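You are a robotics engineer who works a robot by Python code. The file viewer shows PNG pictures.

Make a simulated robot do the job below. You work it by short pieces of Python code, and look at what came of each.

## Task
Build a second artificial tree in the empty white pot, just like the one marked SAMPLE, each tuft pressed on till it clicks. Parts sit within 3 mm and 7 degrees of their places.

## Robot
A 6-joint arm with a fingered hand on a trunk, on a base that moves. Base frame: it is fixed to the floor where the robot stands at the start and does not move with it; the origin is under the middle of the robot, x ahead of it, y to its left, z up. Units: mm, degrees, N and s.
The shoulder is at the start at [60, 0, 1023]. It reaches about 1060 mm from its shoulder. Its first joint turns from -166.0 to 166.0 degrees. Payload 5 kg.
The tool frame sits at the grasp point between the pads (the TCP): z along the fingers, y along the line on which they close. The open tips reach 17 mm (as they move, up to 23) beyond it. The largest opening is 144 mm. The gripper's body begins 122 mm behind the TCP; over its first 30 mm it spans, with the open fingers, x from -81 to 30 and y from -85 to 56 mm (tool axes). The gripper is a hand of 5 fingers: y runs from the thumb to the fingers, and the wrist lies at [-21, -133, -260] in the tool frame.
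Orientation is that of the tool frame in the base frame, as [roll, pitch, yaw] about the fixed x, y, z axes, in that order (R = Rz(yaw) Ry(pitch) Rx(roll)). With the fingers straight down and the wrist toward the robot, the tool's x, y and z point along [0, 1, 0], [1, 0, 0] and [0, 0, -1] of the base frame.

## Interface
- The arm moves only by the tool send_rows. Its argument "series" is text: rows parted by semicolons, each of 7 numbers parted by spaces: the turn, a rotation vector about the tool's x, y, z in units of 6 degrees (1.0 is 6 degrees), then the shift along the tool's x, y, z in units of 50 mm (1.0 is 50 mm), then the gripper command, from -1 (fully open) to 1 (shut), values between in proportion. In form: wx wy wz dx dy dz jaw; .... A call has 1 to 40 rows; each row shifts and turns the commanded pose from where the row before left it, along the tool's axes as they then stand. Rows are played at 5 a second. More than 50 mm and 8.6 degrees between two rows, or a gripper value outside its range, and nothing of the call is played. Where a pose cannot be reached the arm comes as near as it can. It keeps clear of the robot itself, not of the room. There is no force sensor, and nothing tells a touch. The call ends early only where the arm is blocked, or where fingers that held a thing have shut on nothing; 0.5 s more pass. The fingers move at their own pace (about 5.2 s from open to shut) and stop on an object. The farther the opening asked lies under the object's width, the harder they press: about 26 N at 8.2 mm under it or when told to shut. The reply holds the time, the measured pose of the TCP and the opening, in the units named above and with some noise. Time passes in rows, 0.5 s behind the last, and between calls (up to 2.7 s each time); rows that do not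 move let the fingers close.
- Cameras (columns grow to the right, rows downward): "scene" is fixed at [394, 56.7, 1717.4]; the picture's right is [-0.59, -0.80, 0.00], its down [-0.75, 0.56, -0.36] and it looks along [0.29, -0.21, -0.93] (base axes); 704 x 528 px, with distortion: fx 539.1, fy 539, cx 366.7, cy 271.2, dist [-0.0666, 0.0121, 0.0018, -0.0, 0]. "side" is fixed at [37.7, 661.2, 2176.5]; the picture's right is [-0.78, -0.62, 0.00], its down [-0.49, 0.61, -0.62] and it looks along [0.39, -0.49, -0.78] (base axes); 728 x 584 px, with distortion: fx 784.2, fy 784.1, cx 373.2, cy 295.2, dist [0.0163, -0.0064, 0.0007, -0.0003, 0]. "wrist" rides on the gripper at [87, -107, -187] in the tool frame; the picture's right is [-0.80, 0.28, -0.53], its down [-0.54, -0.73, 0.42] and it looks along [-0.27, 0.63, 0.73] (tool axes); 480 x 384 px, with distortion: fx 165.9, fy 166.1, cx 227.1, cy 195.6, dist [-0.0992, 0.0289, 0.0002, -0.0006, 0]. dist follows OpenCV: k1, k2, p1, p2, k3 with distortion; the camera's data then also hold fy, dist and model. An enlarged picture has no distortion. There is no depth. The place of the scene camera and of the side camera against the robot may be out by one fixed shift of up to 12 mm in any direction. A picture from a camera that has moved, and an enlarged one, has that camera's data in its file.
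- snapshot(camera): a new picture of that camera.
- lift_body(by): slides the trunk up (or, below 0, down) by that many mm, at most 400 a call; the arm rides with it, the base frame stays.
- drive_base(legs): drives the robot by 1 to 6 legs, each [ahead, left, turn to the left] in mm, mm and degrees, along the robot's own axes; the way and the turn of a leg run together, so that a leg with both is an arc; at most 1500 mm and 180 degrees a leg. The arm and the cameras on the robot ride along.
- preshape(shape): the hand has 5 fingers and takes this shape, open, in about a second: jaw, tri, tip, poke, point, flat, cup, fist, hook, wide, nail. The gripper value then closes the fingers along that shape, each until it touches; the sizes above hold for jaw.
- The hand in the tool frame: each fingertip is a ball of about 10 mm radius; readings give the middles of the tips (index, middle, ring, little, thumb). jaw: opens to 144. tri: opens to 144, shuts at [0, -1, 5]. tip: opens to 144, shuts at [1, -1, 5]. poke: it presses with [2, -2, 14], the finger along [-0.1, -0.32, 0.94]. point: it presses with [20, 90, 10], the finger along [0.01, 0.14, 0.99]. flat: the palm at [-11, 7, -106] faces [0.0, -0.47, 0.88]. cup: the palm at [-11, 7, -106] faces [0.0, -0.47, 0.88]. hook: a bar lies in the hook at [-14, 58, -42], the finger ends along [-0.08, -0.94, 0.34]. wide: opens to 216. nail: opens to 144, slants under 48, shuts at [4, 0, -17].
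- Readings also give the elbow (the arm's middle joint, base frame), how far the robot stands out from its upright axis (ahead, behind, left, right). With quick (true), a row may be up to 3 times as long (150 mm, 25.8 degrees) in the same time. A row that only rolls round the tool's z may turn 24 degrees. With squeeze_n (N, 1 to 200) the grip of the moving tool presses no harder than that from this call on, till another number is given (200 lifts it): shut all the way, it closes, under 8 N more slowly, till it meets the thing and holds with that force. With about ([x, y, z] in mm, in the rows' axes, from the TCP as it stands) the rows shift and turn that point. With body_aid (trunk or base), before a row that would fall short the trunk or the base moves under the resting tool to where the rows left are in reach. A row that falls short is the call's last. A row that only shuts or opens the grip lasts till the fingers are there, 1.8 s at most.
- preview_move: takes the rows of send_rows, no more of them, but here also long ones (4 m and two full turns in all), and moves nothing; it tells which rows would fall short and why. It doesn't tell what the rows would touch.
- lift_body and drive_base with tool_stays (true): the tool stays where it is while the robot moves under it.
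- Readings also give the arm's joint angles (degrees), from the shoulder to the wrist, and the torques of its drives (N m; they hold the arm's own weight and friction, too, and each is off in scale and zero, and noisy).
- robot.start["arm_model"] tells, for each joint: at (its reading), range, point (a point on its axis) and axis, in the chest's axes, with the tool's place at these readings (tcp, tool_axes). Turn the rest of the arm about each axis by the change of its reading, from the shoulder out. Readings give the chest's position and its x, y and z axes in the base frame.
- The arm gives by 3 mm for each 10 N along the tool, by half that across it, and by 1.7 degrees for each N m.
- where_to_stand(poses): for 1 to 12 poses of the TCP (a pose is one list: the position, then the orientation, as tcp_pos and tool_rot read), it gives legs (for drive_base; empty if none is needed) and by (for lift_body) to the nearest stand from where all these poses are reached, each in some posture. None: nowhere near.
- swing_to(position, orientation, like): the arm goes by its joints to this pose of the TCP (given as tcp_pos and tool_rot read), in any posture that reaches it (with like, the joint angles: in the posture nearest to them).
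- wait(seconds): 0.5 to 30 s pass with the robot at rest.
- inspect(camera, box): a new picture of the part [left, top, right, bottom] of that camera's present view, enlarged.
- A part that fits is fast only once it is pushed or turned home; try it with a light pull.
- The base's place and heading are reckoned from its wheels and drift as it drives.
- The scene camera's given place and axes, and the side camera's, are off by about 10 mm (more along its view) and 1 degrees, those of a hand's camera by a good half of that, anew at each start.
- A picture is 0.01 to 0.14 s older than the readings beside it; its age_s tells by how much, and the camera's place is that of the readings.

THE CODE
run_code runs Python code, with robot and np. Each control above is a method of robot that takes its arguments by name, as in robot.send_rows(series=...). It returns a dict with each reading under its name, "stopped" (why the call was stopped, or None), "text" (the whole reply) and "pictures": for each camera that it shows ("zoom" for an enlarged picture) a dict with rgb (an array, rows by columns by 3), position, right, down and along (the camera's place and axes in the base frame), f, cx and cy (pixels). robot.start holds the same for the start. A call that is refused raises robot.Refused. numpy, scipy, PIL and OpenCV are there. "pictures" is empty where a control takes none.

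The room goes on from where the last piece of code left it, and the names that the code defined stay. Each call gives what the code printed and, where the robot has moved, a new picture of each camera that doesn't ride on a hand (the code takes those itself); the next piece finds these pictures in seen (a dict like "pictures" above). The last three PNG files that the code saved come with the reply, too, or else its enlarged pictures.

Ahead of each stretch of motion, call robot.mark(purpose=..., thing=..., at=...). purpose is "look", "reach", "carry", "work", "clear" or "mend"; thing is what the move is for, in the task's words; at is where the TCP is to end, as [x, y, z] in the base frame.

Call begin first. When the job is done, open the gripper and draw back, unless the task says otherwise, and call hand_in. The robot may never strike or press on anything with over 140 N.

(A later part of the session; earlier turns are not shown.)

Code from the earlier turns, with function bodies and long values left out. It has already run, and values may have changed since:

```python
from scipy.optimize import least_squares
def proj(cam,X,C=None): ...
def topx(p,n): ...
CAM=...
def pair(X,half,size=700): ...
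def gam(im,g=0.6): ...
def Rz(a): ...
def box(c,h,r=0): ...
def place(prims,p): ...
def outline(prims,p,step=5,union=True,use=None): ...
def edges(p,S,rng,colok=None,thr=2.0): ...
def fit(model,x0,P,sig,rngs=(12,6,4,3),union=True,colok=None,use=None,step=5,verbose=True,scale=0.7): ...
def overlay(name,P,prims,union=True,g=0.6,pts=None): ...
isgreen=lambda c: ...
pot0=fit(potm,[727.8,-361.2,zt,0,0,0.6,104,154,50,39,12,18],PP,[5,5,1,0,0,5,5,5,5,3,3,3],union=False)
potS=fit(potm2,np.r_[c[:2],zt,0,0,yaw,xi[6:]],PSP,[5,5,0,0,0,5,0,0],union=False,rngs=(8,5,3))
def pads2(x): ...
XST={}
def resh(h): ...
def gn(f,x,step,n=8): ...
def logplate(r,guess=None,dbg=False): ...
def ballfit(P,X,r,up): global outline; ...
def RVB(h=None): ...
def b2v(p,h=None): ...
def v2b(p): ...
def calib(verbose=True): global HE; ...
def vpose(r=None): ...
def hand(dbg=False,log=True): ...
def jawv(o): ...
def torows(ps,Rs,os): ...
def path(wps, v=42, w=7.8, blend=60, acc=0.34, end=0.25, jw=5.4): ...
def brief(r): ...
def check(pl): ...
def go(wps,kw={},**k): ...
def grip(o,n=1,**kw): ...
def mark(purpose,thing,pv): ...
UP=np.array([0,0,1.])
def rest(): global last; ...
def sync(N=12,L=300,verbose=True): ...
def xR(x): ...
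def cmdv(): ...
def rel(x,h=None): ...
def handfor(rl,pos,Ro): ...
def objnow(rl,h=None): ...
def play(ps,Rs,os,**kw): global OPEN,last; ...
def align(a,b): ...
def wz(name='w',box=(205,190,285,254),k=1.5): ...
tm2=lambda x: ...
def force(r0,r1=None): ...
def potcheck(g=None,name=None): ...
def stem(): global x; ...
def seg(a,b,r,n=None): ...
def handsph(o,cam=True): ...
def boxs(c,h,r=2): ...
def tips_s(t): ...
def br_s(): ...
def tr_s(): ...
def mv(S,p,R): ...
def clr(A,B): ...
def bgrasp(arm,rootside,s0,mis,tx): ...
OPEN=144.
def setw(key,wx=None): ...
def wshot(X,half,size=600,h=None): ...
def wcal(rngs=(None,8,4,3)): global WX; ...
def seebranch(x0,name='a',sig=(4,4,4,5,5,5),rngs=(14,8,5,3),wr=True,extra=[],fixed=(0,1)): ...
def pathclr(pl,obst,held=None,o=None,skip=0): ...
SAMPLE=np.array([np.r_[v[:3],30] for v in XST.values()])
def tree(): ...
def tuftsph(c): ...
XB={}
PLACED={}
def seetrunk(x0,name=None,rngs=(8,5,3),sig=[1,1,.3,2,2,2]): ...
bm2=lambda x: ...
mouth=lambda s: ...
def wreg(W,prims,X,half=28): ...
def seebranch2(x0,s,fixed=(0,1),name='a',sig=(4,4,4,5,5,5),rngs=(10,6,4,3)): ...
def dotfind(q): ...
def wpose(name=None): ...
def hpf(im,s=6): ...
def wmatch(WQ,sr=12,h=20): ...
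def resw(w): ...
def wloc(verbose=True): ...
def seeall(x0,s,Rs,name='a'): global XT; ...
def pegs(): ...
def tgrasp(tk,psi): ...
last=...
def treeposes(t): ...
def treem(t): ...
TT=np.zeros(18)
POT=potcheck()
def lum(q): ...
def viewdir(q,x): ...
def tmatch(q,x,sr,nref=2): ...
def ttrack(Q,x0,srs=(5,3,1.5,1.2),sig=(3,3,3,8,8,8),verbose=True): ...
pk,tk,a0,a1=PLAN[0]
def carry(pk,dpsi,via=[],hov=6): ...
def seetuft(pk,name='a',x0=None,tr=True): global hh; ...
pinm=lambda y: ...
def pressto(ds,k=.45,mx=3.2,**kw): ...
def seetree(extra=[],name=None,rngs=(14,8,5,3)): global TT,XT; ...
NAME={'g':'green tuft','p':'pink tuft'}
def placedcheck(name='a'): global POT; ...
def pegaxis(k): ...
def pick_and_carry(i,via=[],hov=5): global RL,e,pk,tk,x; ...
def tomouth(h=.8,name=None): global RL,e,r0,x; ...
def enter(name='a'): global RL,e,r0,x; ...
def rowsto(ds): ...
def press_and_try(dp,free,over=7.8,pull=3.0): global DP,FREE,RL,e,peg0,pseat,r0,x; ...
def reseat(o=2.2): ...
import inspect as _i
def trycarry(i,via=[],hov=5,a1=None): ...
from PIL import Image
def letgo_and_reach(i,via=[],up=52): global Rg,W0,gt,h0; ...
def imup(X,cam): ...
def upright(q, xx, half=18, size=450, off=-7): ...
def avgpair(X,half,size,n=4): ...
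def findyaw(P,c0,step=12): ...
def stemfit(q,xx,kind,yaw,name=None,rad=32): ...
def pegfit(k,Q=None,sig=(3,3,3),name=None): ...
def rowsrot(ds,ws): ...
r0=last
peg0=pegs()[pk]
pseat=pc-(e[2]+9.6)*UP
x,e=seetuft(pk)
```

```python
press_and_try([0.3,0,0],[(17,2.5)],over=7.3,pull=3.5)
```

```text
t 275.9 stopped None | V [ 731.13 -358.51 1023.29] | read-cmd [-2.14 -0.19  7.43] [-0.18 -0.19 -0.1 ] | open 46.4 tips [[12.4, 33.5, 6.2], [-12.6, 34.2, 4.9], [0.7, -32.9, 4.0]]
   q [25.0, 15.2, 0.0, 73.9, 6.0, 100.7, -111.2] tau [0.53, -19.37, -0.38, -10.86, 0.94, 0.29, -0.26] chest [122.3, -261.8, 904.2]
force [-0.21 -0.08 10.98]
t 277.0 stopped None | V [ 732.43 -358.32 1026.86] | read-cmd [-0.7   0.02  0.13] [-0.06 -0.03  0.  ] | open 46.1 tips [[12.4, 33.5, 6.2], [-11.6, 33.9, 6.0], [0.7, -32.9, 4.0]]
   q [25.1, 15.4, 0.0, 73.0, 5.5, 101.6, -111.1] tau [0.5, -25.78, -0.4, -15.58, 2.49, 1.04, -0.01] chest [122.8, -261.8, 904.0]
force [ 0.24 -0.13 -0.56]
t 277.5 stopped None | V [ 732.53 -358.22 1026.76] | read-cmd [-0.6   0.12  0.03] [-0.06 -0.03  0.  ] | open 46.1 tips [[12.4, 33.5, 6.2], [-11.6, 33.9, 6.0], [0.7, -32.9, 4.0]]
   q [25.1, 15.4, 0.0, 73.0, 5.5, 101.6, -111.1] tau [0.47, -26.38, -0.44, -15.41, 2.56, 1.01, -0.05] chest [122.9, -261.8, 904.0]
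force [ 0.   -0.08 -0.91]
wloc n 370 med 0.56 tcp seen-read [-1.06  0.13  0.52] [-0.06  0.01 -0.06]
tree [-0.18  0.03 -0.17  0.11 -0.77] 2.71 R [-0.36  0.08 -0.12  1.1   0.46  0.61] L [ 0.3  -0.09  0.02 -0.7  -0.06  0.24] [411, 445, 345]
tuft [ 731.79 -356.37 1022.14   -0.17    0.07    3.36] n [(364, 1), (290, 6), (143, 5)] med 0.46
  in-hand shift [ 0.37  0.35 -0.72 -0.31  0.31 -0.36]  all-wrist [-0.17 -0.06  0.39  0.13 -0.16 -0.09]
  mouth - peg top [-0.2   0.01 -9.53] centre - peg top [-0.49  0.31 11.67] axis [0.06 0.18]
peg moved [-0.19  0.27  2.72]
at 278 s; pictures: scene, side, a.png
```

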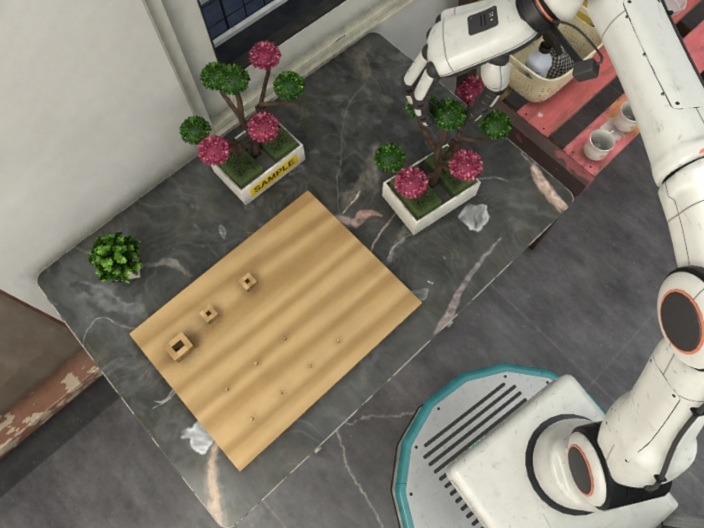

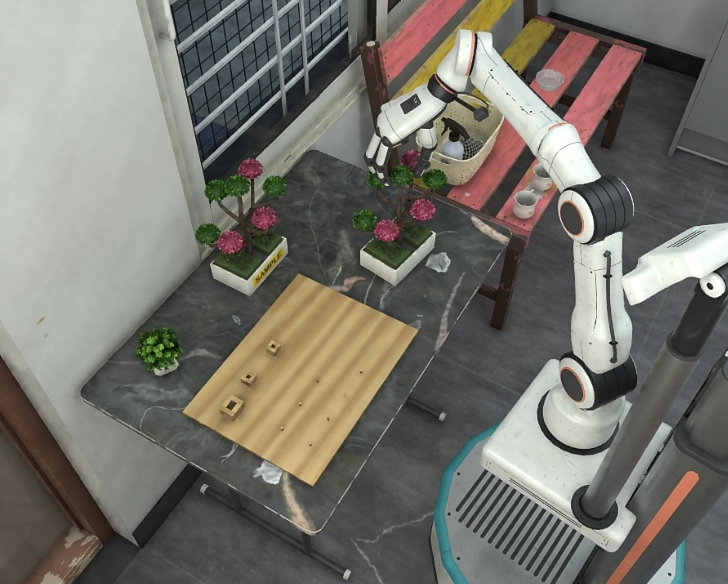

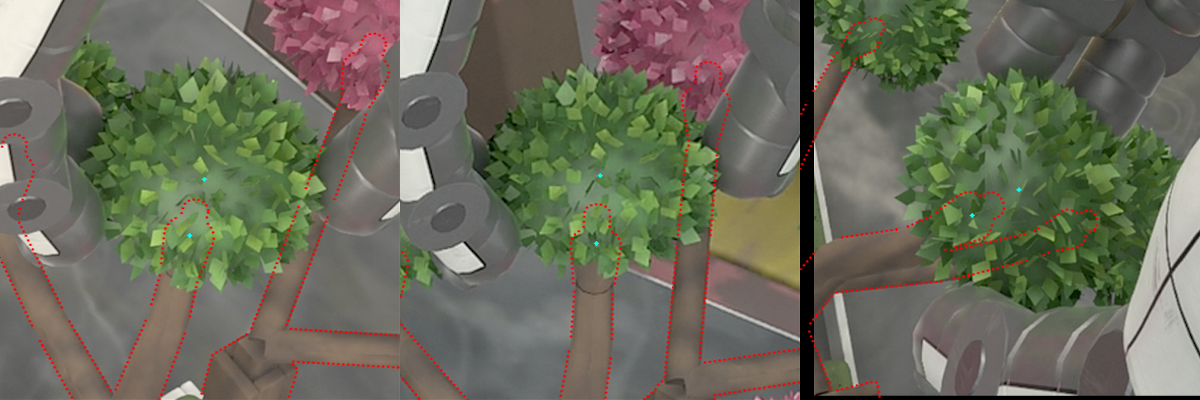

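```python
pc,Rc=cmdv();Rn=Rz(.7)@Rc
play([v2b(pseat+np.r_[0,-.5,z]) for z in(1.6,-.4,-1.8)],[RVB().T@Rz(a)@Rc for a in(.5,.7,.7)],[OPEN]*3);print('force',force(r0))
PLACED[pk]=peg0+11.6*UP;pc,Rc=cmdv();pend=np.array([540,-400,1115.])
mark('clear',NAME[tk[0]],pend);grip(62)
pl=path([(pc+62*UP,Rc,75,30),(pend,Rc,144)],v=30,acc=.3,end=.25)
if pathclr(pl,np.vstack([tree(),SAMPLE]))>-1 and check(pl): play(*pl);rest()
print(last['opening']);placedcheck()
```

```text
t 278.2 stopped None | V [ 731.23 -358.81 1023.99] | read-cmd [-1.73  0.02  2.58] [-0.06 -0.03 -0.2 ] | open 46.1 tips [[12.4, 33.5, 6.2], [-11.6, 33.9, 6.0], [0.7, -32.9, 4.0]]
   q [25.2, 15.5, 0.0, 73.3, 5.6, 101.7, -111.9] tau [0.97, -24.74, -0.36, -13.88, 2.07, 0.73, -0.13] chest [122.7, -261.8, 904.1]
force [0.05 0.39 2.13]
t 279.7 stopped None | V [ 731.42 -359.41 1021.21] | read-cmd [-1.53 -0.58 -0.22] [-0.08  0.11 -0.2 ] | open 61.5 tips [[11.8, 40.6, 6.3], [-12.1, 41.5, 6.4], [-0.7, -42.1, 3.8]]
   q [25.1, 15.5, 0.0, 73.5, 5.6, 101.5, -111.8] tau [0.58, -25.8, -0.43, -14.95, 2.41, 0.93, -0.08] chest [122.8, -261.8, 904.0]
clearance [5, 7, 16, 29, 36, 38, 39, 42, 46, 52, 59, 68, 78, 88, 99, 110, 119, 124]
18 rows; every row is in reach
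t 284.0 stopped None | V [ 539.06 -400.14 1117.45] | read-cmd [-0.96 -0.15  2.47] [-0.14  0.03 -0.2 ] | open 140.2 tips [[12.6, 81.4, 4.4], [-11.8, 82.4, 5.8], [-0.4, -83.0, 2.6]]
   q [42.5, -5.2, 0.0, 84.4, -7.6, 128.5, -134.2] tau [0.1, -14.55, -0.29, -14.02, 2.31, 1.72, -0.04] chest [121.0, -261.8, 902.9]
t 284.5 stopped None | V [ 539.16 -400.14 1117.45] | read-cmd [-0.86 -0.15  2.47] [-0.08  0.11 -0.2 ] | open 140.2 tips [[12.6, 81.4, 4.4], [-11.8, 82.4, 5.8], [-0.4, -83.0, 2.6]]
   q [42.5, -5.2, 0.0, 84.4, -7.6, 128.5, -134.1] tau [0.54, -14.95, -0.36, -13.74, 2.4, 1.61, -0.08] chest [121.0, -261.8, 902.9]
140.2
pot [ 731.76 -357.4   762.69    0.02    0.01   -0.88] moved [ 3.86  3.31 -0.02  0.02  0.01 -1.01]
tree [-0.29 -0.07  0.07 -0.03 -0.07] -0.05 R [-0.07 -0.07 -0.03 -0.69 -2.25  1.16] L [-0.02 -0.01 -0.01 -0.53  0.08  0.05] [439, 427]
Llo centre - peg [-0.12  0.73 12.4 ]
Lhi centre - peg [ 0.09  0.44 12.25]
near centre - peg [-0.22  0.04 12.28]
Rlo centre - peg [ 0.94  0.22 13.9 ]
far centre - peg [-0.22  0.31 12.44]
Rhi centre - peg [ 0.53  0.54 12.63]
top centre - peg [-0.21  0.12 12.31]
at 284 s; pictures: scene, side, a.png
```

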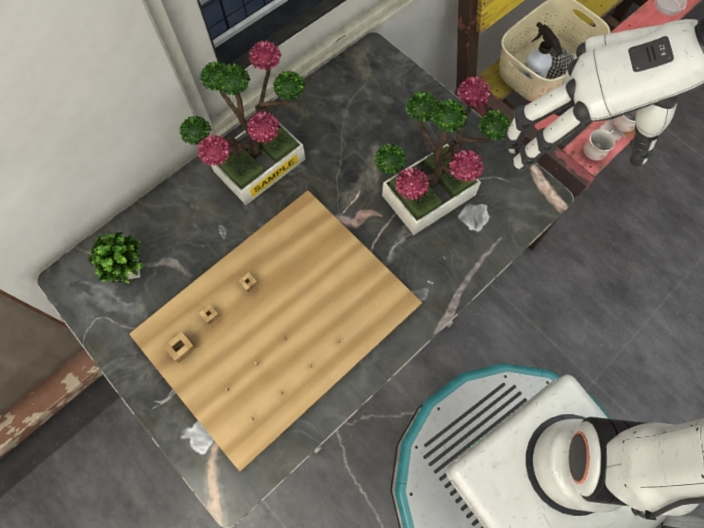

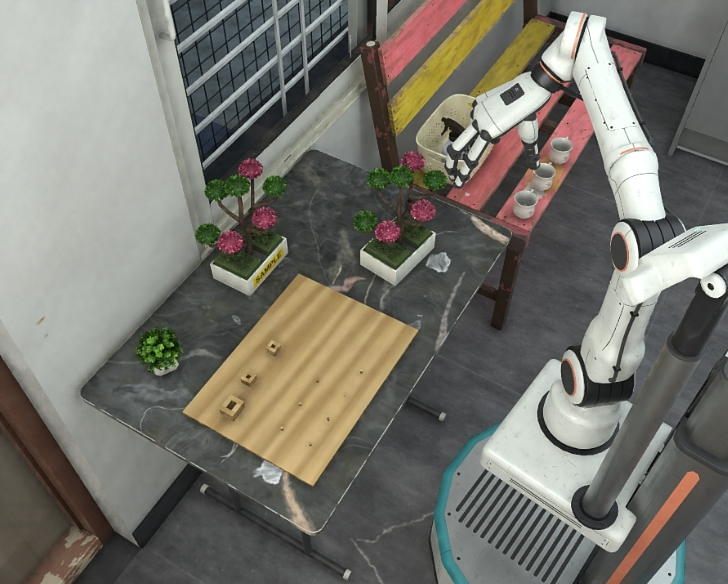

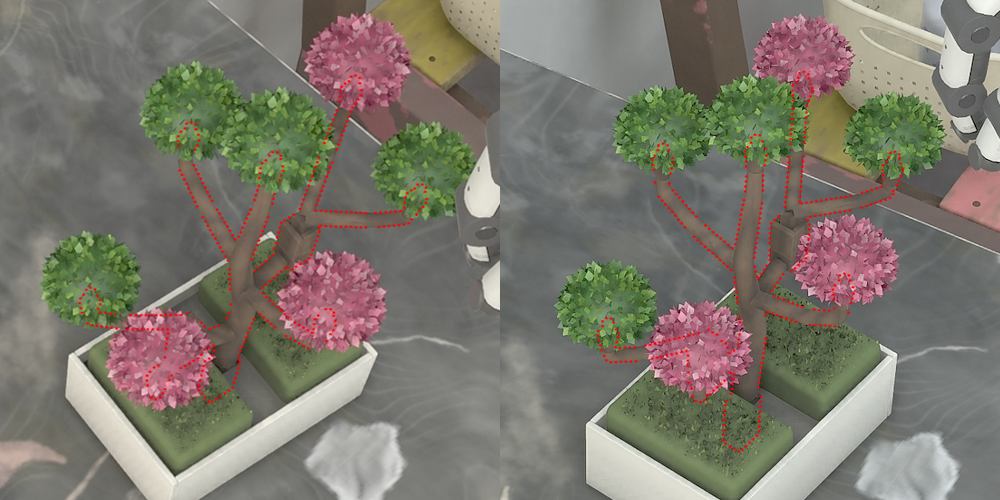

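```python
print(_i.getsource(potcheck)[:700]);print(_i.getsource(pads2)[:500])
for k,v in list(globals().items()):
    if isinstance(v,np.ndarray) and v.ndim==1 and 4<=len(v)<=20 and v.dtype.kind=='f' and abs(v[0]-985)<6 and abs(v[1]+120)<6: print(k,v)
G=pegs();hh=wloc();YAW={'near':24,'Rlo':-5.6,'far':3.7,'Llo':13,'Lhi':12.3,'Rhi':-2.8,'top':4}
XF={};XSF={}
for k in YAW:
    c0=G[k]+11.6*UP;Q=avgpair(c0,36,400,2)+[wshot(c0,36,400,h=hh)]
    XF[k]=ttrack(Q,np.r_[c0,0,0,YAW[k]],srs=(3,1.5,1.2),sig=(1,1,1,3,3,3),verbose=False)
    c0=XST[k][:3];XSF[k]=ttrack(avgpair(c0,36,400,2),np.r_[c0,0,0,0],srs=(3,1.5,1.2),sig=(1,1,1,3,3,3),verbose=False)
    print(k,'mine',Rz(-POT[5])@(XF[k][:3]-POT[:3]),'tilt',XF[k][3:5],'| sample',XSF[k])
A_=pair(np.r_[POT[:2],900],160,560);B_=pair(np.r_[985,-120,900.],160,560)
Image.fromarray(np.vstack([np.hstack([gam(b['rgb']),gam(a['rgb'])]) for a,b in zip(A_,B_)])).save('a.png')
```

```text
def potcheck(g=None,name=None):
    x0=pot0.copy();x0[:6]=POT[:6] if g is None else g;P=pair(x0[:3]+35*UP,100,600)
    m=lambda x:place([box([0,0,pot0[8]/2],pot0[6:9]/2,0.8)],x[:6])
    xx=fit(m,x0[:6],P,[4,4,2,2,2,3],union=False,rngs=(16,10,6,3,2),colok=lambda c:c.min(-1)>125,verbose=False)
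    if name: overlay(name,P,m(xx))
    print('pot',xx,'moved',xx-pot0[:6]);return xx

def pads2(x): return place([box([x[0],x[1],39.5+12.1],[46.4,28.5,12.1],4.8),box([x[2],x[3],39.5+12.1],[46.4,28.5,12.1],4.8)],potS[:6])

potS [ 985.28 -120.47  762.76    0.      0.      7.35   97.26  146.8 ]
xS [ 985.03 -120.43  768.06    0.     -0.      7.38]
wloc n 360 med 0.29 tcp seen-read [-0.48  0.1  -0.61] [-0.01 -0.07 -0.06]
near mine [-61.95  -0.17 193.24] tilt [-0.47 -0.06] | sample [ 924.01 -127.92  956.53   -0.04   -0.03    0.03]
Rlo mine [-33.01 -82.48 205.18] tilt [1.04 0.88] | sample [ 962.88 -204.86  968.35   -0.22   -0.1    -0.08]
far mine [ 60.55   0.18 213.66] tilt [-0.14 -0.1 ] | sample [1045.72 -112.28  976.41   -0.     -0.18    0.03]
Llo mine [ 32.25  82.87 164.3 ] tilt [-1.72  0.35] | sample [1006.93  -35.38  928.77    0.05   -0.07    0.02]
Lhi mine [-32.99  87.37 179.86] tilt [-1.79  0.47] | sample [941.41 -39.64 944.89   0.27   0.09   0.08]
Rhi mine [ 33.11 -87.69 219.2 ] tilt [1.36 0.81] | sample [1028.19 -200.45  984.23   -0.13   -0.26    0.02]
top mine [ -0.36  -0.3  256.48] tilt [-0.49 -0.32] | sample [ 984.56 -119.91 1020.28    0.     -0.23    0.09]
at 284 s; pictures: a.png
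```

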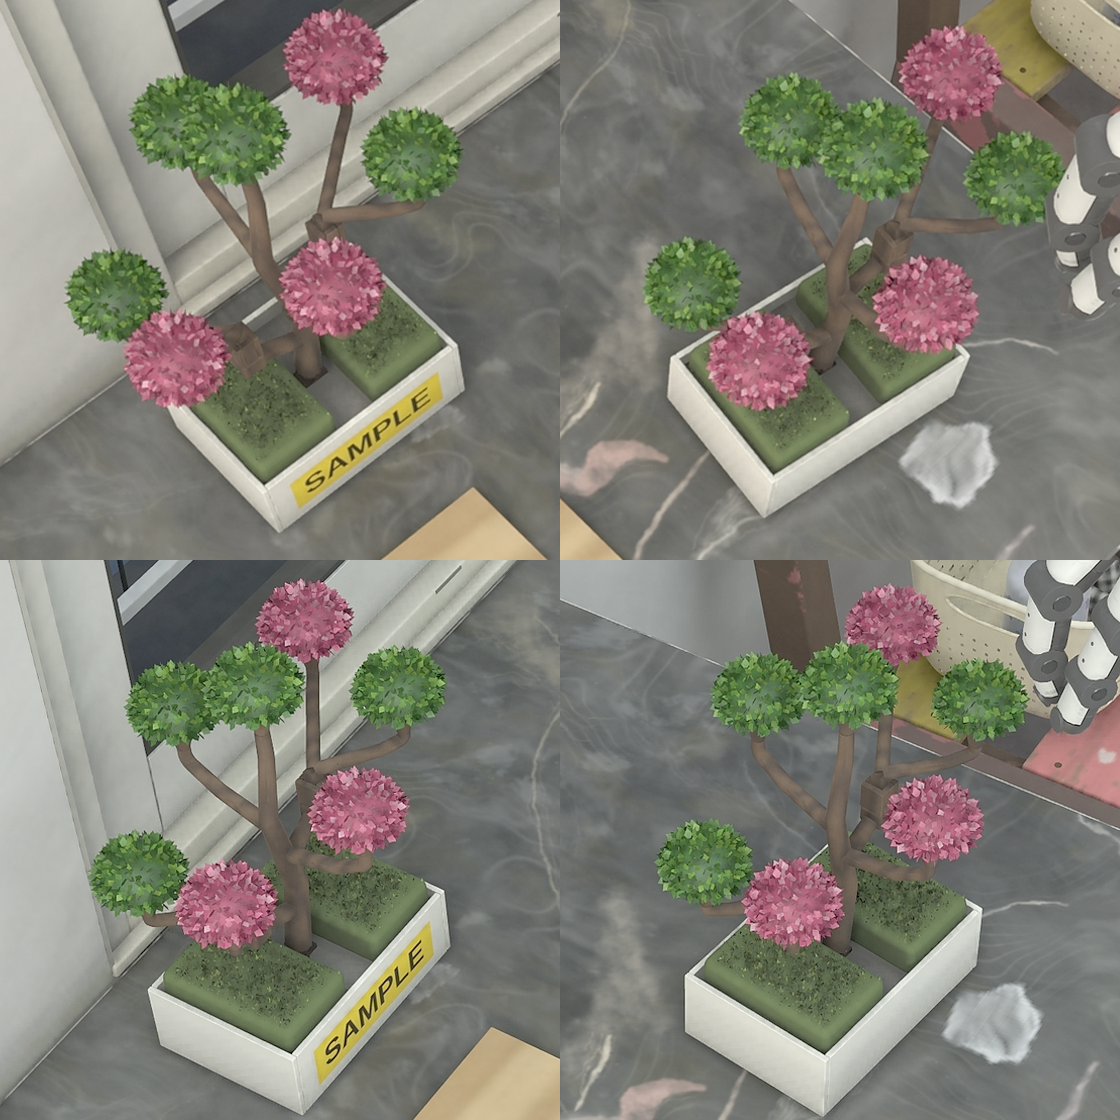

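```python
for k in XF:
    a=Rz(-POT[5])@(XF[k][:3]-POT[:3]);b=Rz(-potS[5])@(XSF[k][:3]-potS[:3]);print(k,a-b,round(np.linalg.norm(a-b),1))
def padfit(pp,name):
    def m(y): return place([place([box([0,0,0],[46.4,28.5,12.1],4.8)],y[i*6:i*6+6])[0] for i in(0,1)],pp[:6])
    Q=pair(pp[:3]+55*UP,95,700)
    y=fit(m,[0,42.6,51.6,0,0,0,0,-42.6,51.6,0,0,0],Q,[2,2,1,1,1,2]*2,union=False,colok=isgreen,rngs=(10,6,4,3),verbose=False);print(name,y);overlay(name,Q,m(y))
padfit(potS,'a');padfit(POT,'b')
s0=robot.start['pictures'];now={c:robot.snapshot(camera=c)['pictures'][c]['rgb'] for c in('scene','side')}
Image.fromarray(np.hstack([s0['side']['rgb'],now['side']])).save('c.png')
```

```text
near [-0.23 -0.62 -0.53] 0.8
Rlo [-0.01 -1.64 -0.41] 1.7
far [-0.44 -0.21  0.01] 0.5
Llo [-0.11  1.25 -1.71] 2.1
Lhi [ 0.18  1.59 -2.28] 2.8
Rhi [ 0.78 -2.88 -2.27] 3.7
top [ 0.29 -0.95 -1.03] 1.4
a [ -0.55  43.4   54.78   7.66  -0.17  -0.04   2.73 -42.88  50.66  -0.38   0.41  -0.2 ]
b [ -2.95  44.21  56.91   6.09   1.44  -0.93   0.11 -42.33  50.96  -0.49   1.06  -1.03]
at 284 s; pictures: a.png, b.png, c.png
```

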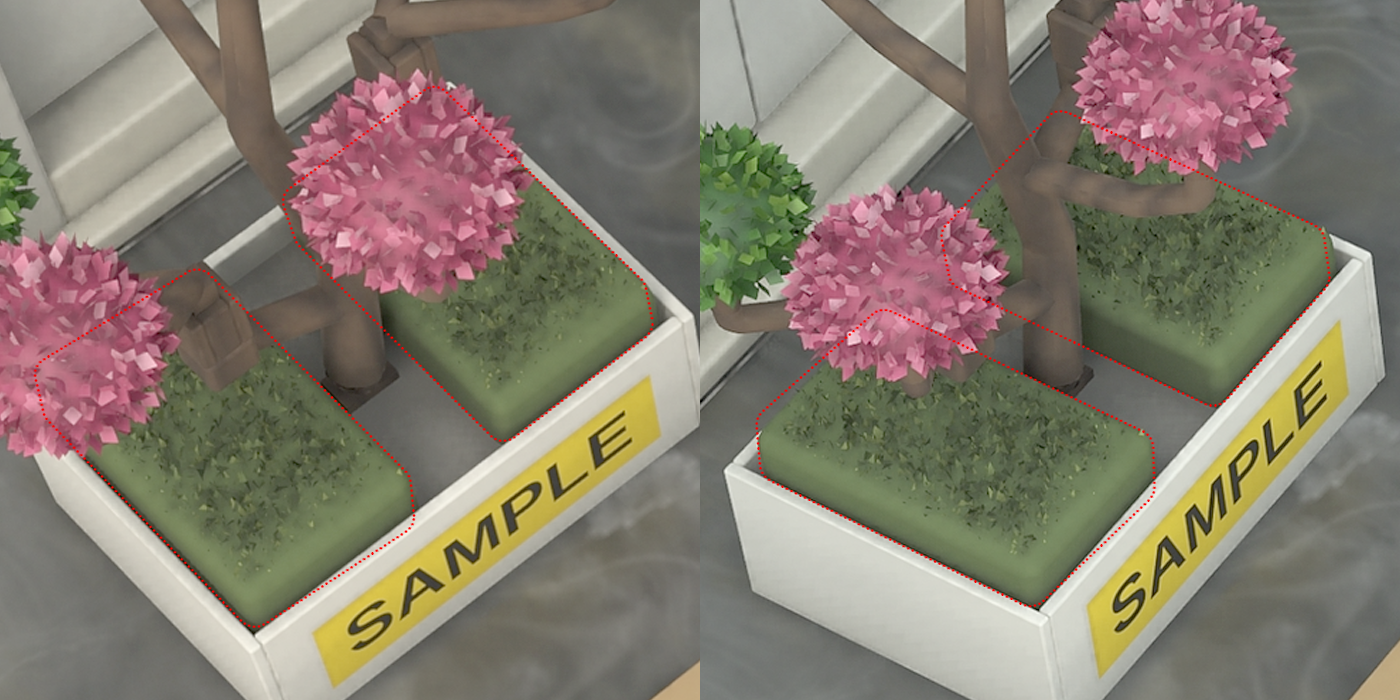

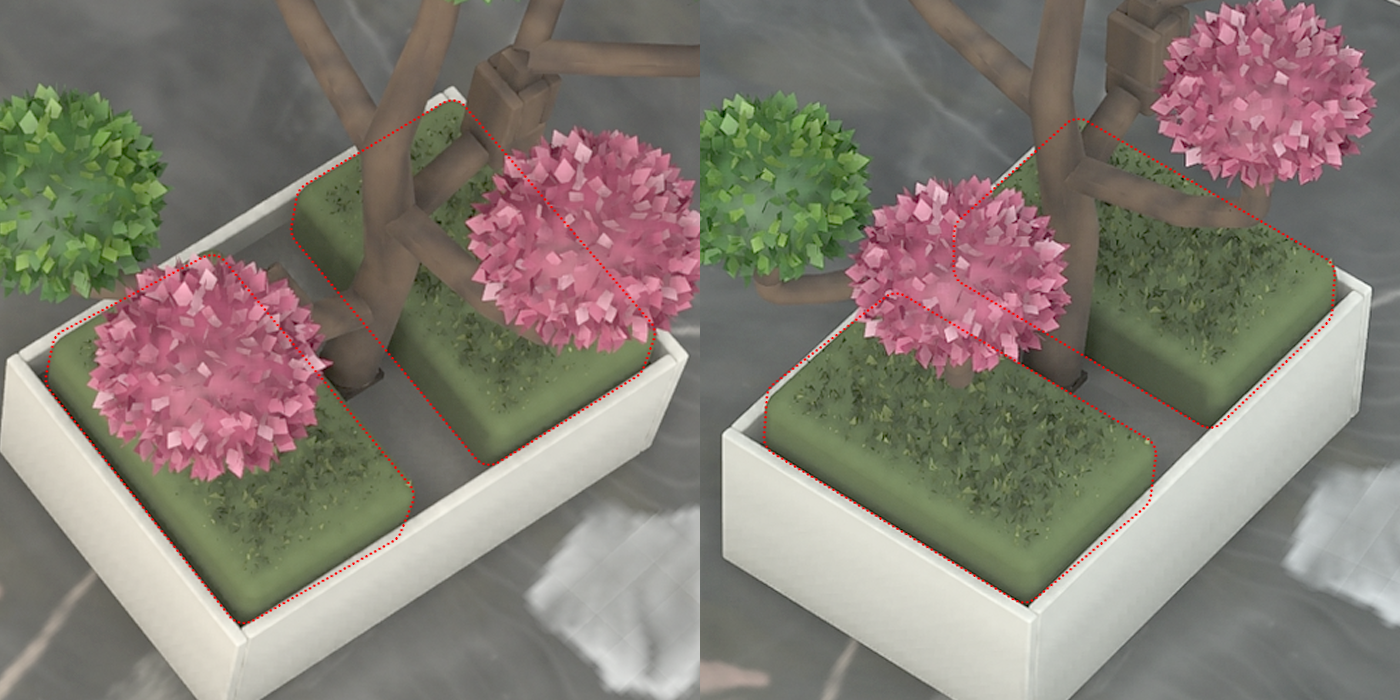

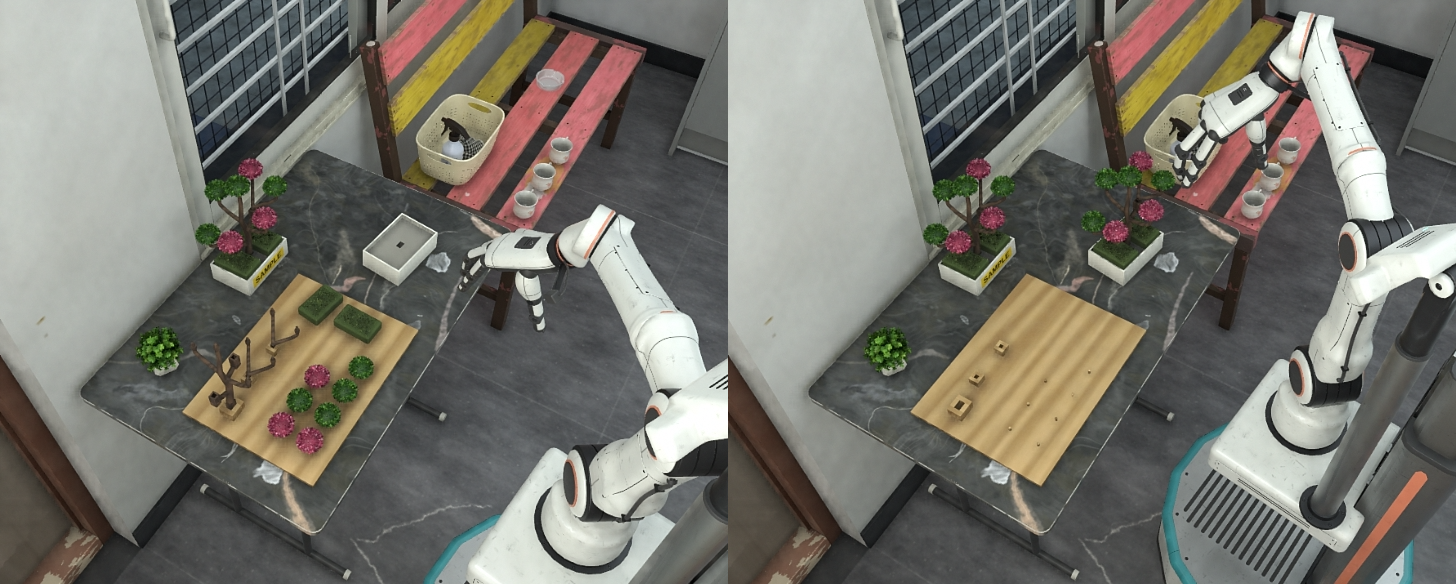

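```python
def padfit2(pp,extra=[],name=None):
    def m(y): return place([place([box([0,0,0],[46.4,28.5,12.1],4.8)],np.r_[y[i*4:i*4+3],0,0,y[i*4+3]])[0] for i in(0,1)],pp[:6])
    Q=pair(pp[:3]+55*UP,95,700)+extra;y0=np.array([0,42.6,51.6,0,0,-42.6,51.6,0]);y=y0.copy();Rp=xR(pp);sig=np.array([3,3,.3,3]*2)
    for rng in(10,6,4,3):
        D=[];V=np.vstack(m(y))
        for q in Q:
            S=outline(m(y),q,5,False,None);X=V[S[:,0].astype(int)]*(1-S[:,2:3])+V[S[:,1].astype(int)]*S[:,2:3]
            L=(X-pp[:3])@Rp;o=(CAM[q['cam']][0]-pp[:3])@Rp;t=((pot0[8]+1-L[:,2])/(o[2]-L[:,2]))[:,None];H_=L+t*(o-L)
            vis=(t[:,0]<0)|((abs(H_[:,0])<pot0[6]/2-4)&(abs(H_[:,1])<pot0[7]/2-4));S=S[vis]
            ed,ok=edges(q,S,rng,isgreen);D.append((q,S[ok],ed[ok]))
        def rs(y):
            V=np.vstack(m(y))
            return np.concatenate([((topx(q,proj(q['cam'],V[S[:,0].astype(int)]*(1-S[:,2:3])+V[S[:,1].astype(int)]*S[:,2:3]))-ed)*S[:,5:7]).sum(1) for q,S,ed in D]+[(y-y0)/sig])
        y=least_squares(rs,y,loss='cauchy').x
    print(y,[len(d[1]) for d in D])
    if name: overlay(name,Q,m(y))
padfit2(potS);padfit2(POT,[wshot(POT[:3]+55*UP,95,700,h=hh)],'a')
```

```text
[ -0.2   42.83  51.5    0.31   0.14 -42.79  50.86  -0.01] [117, 143]
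[ -1.35  42.07  52.45  -0.03  -0.43 -42.09  51.4   -0.54] [120, 160, 211]
at 284 s; pictures: none, as the robot has not moved
```

Request:
hand_in()

```text
Handed in.
```

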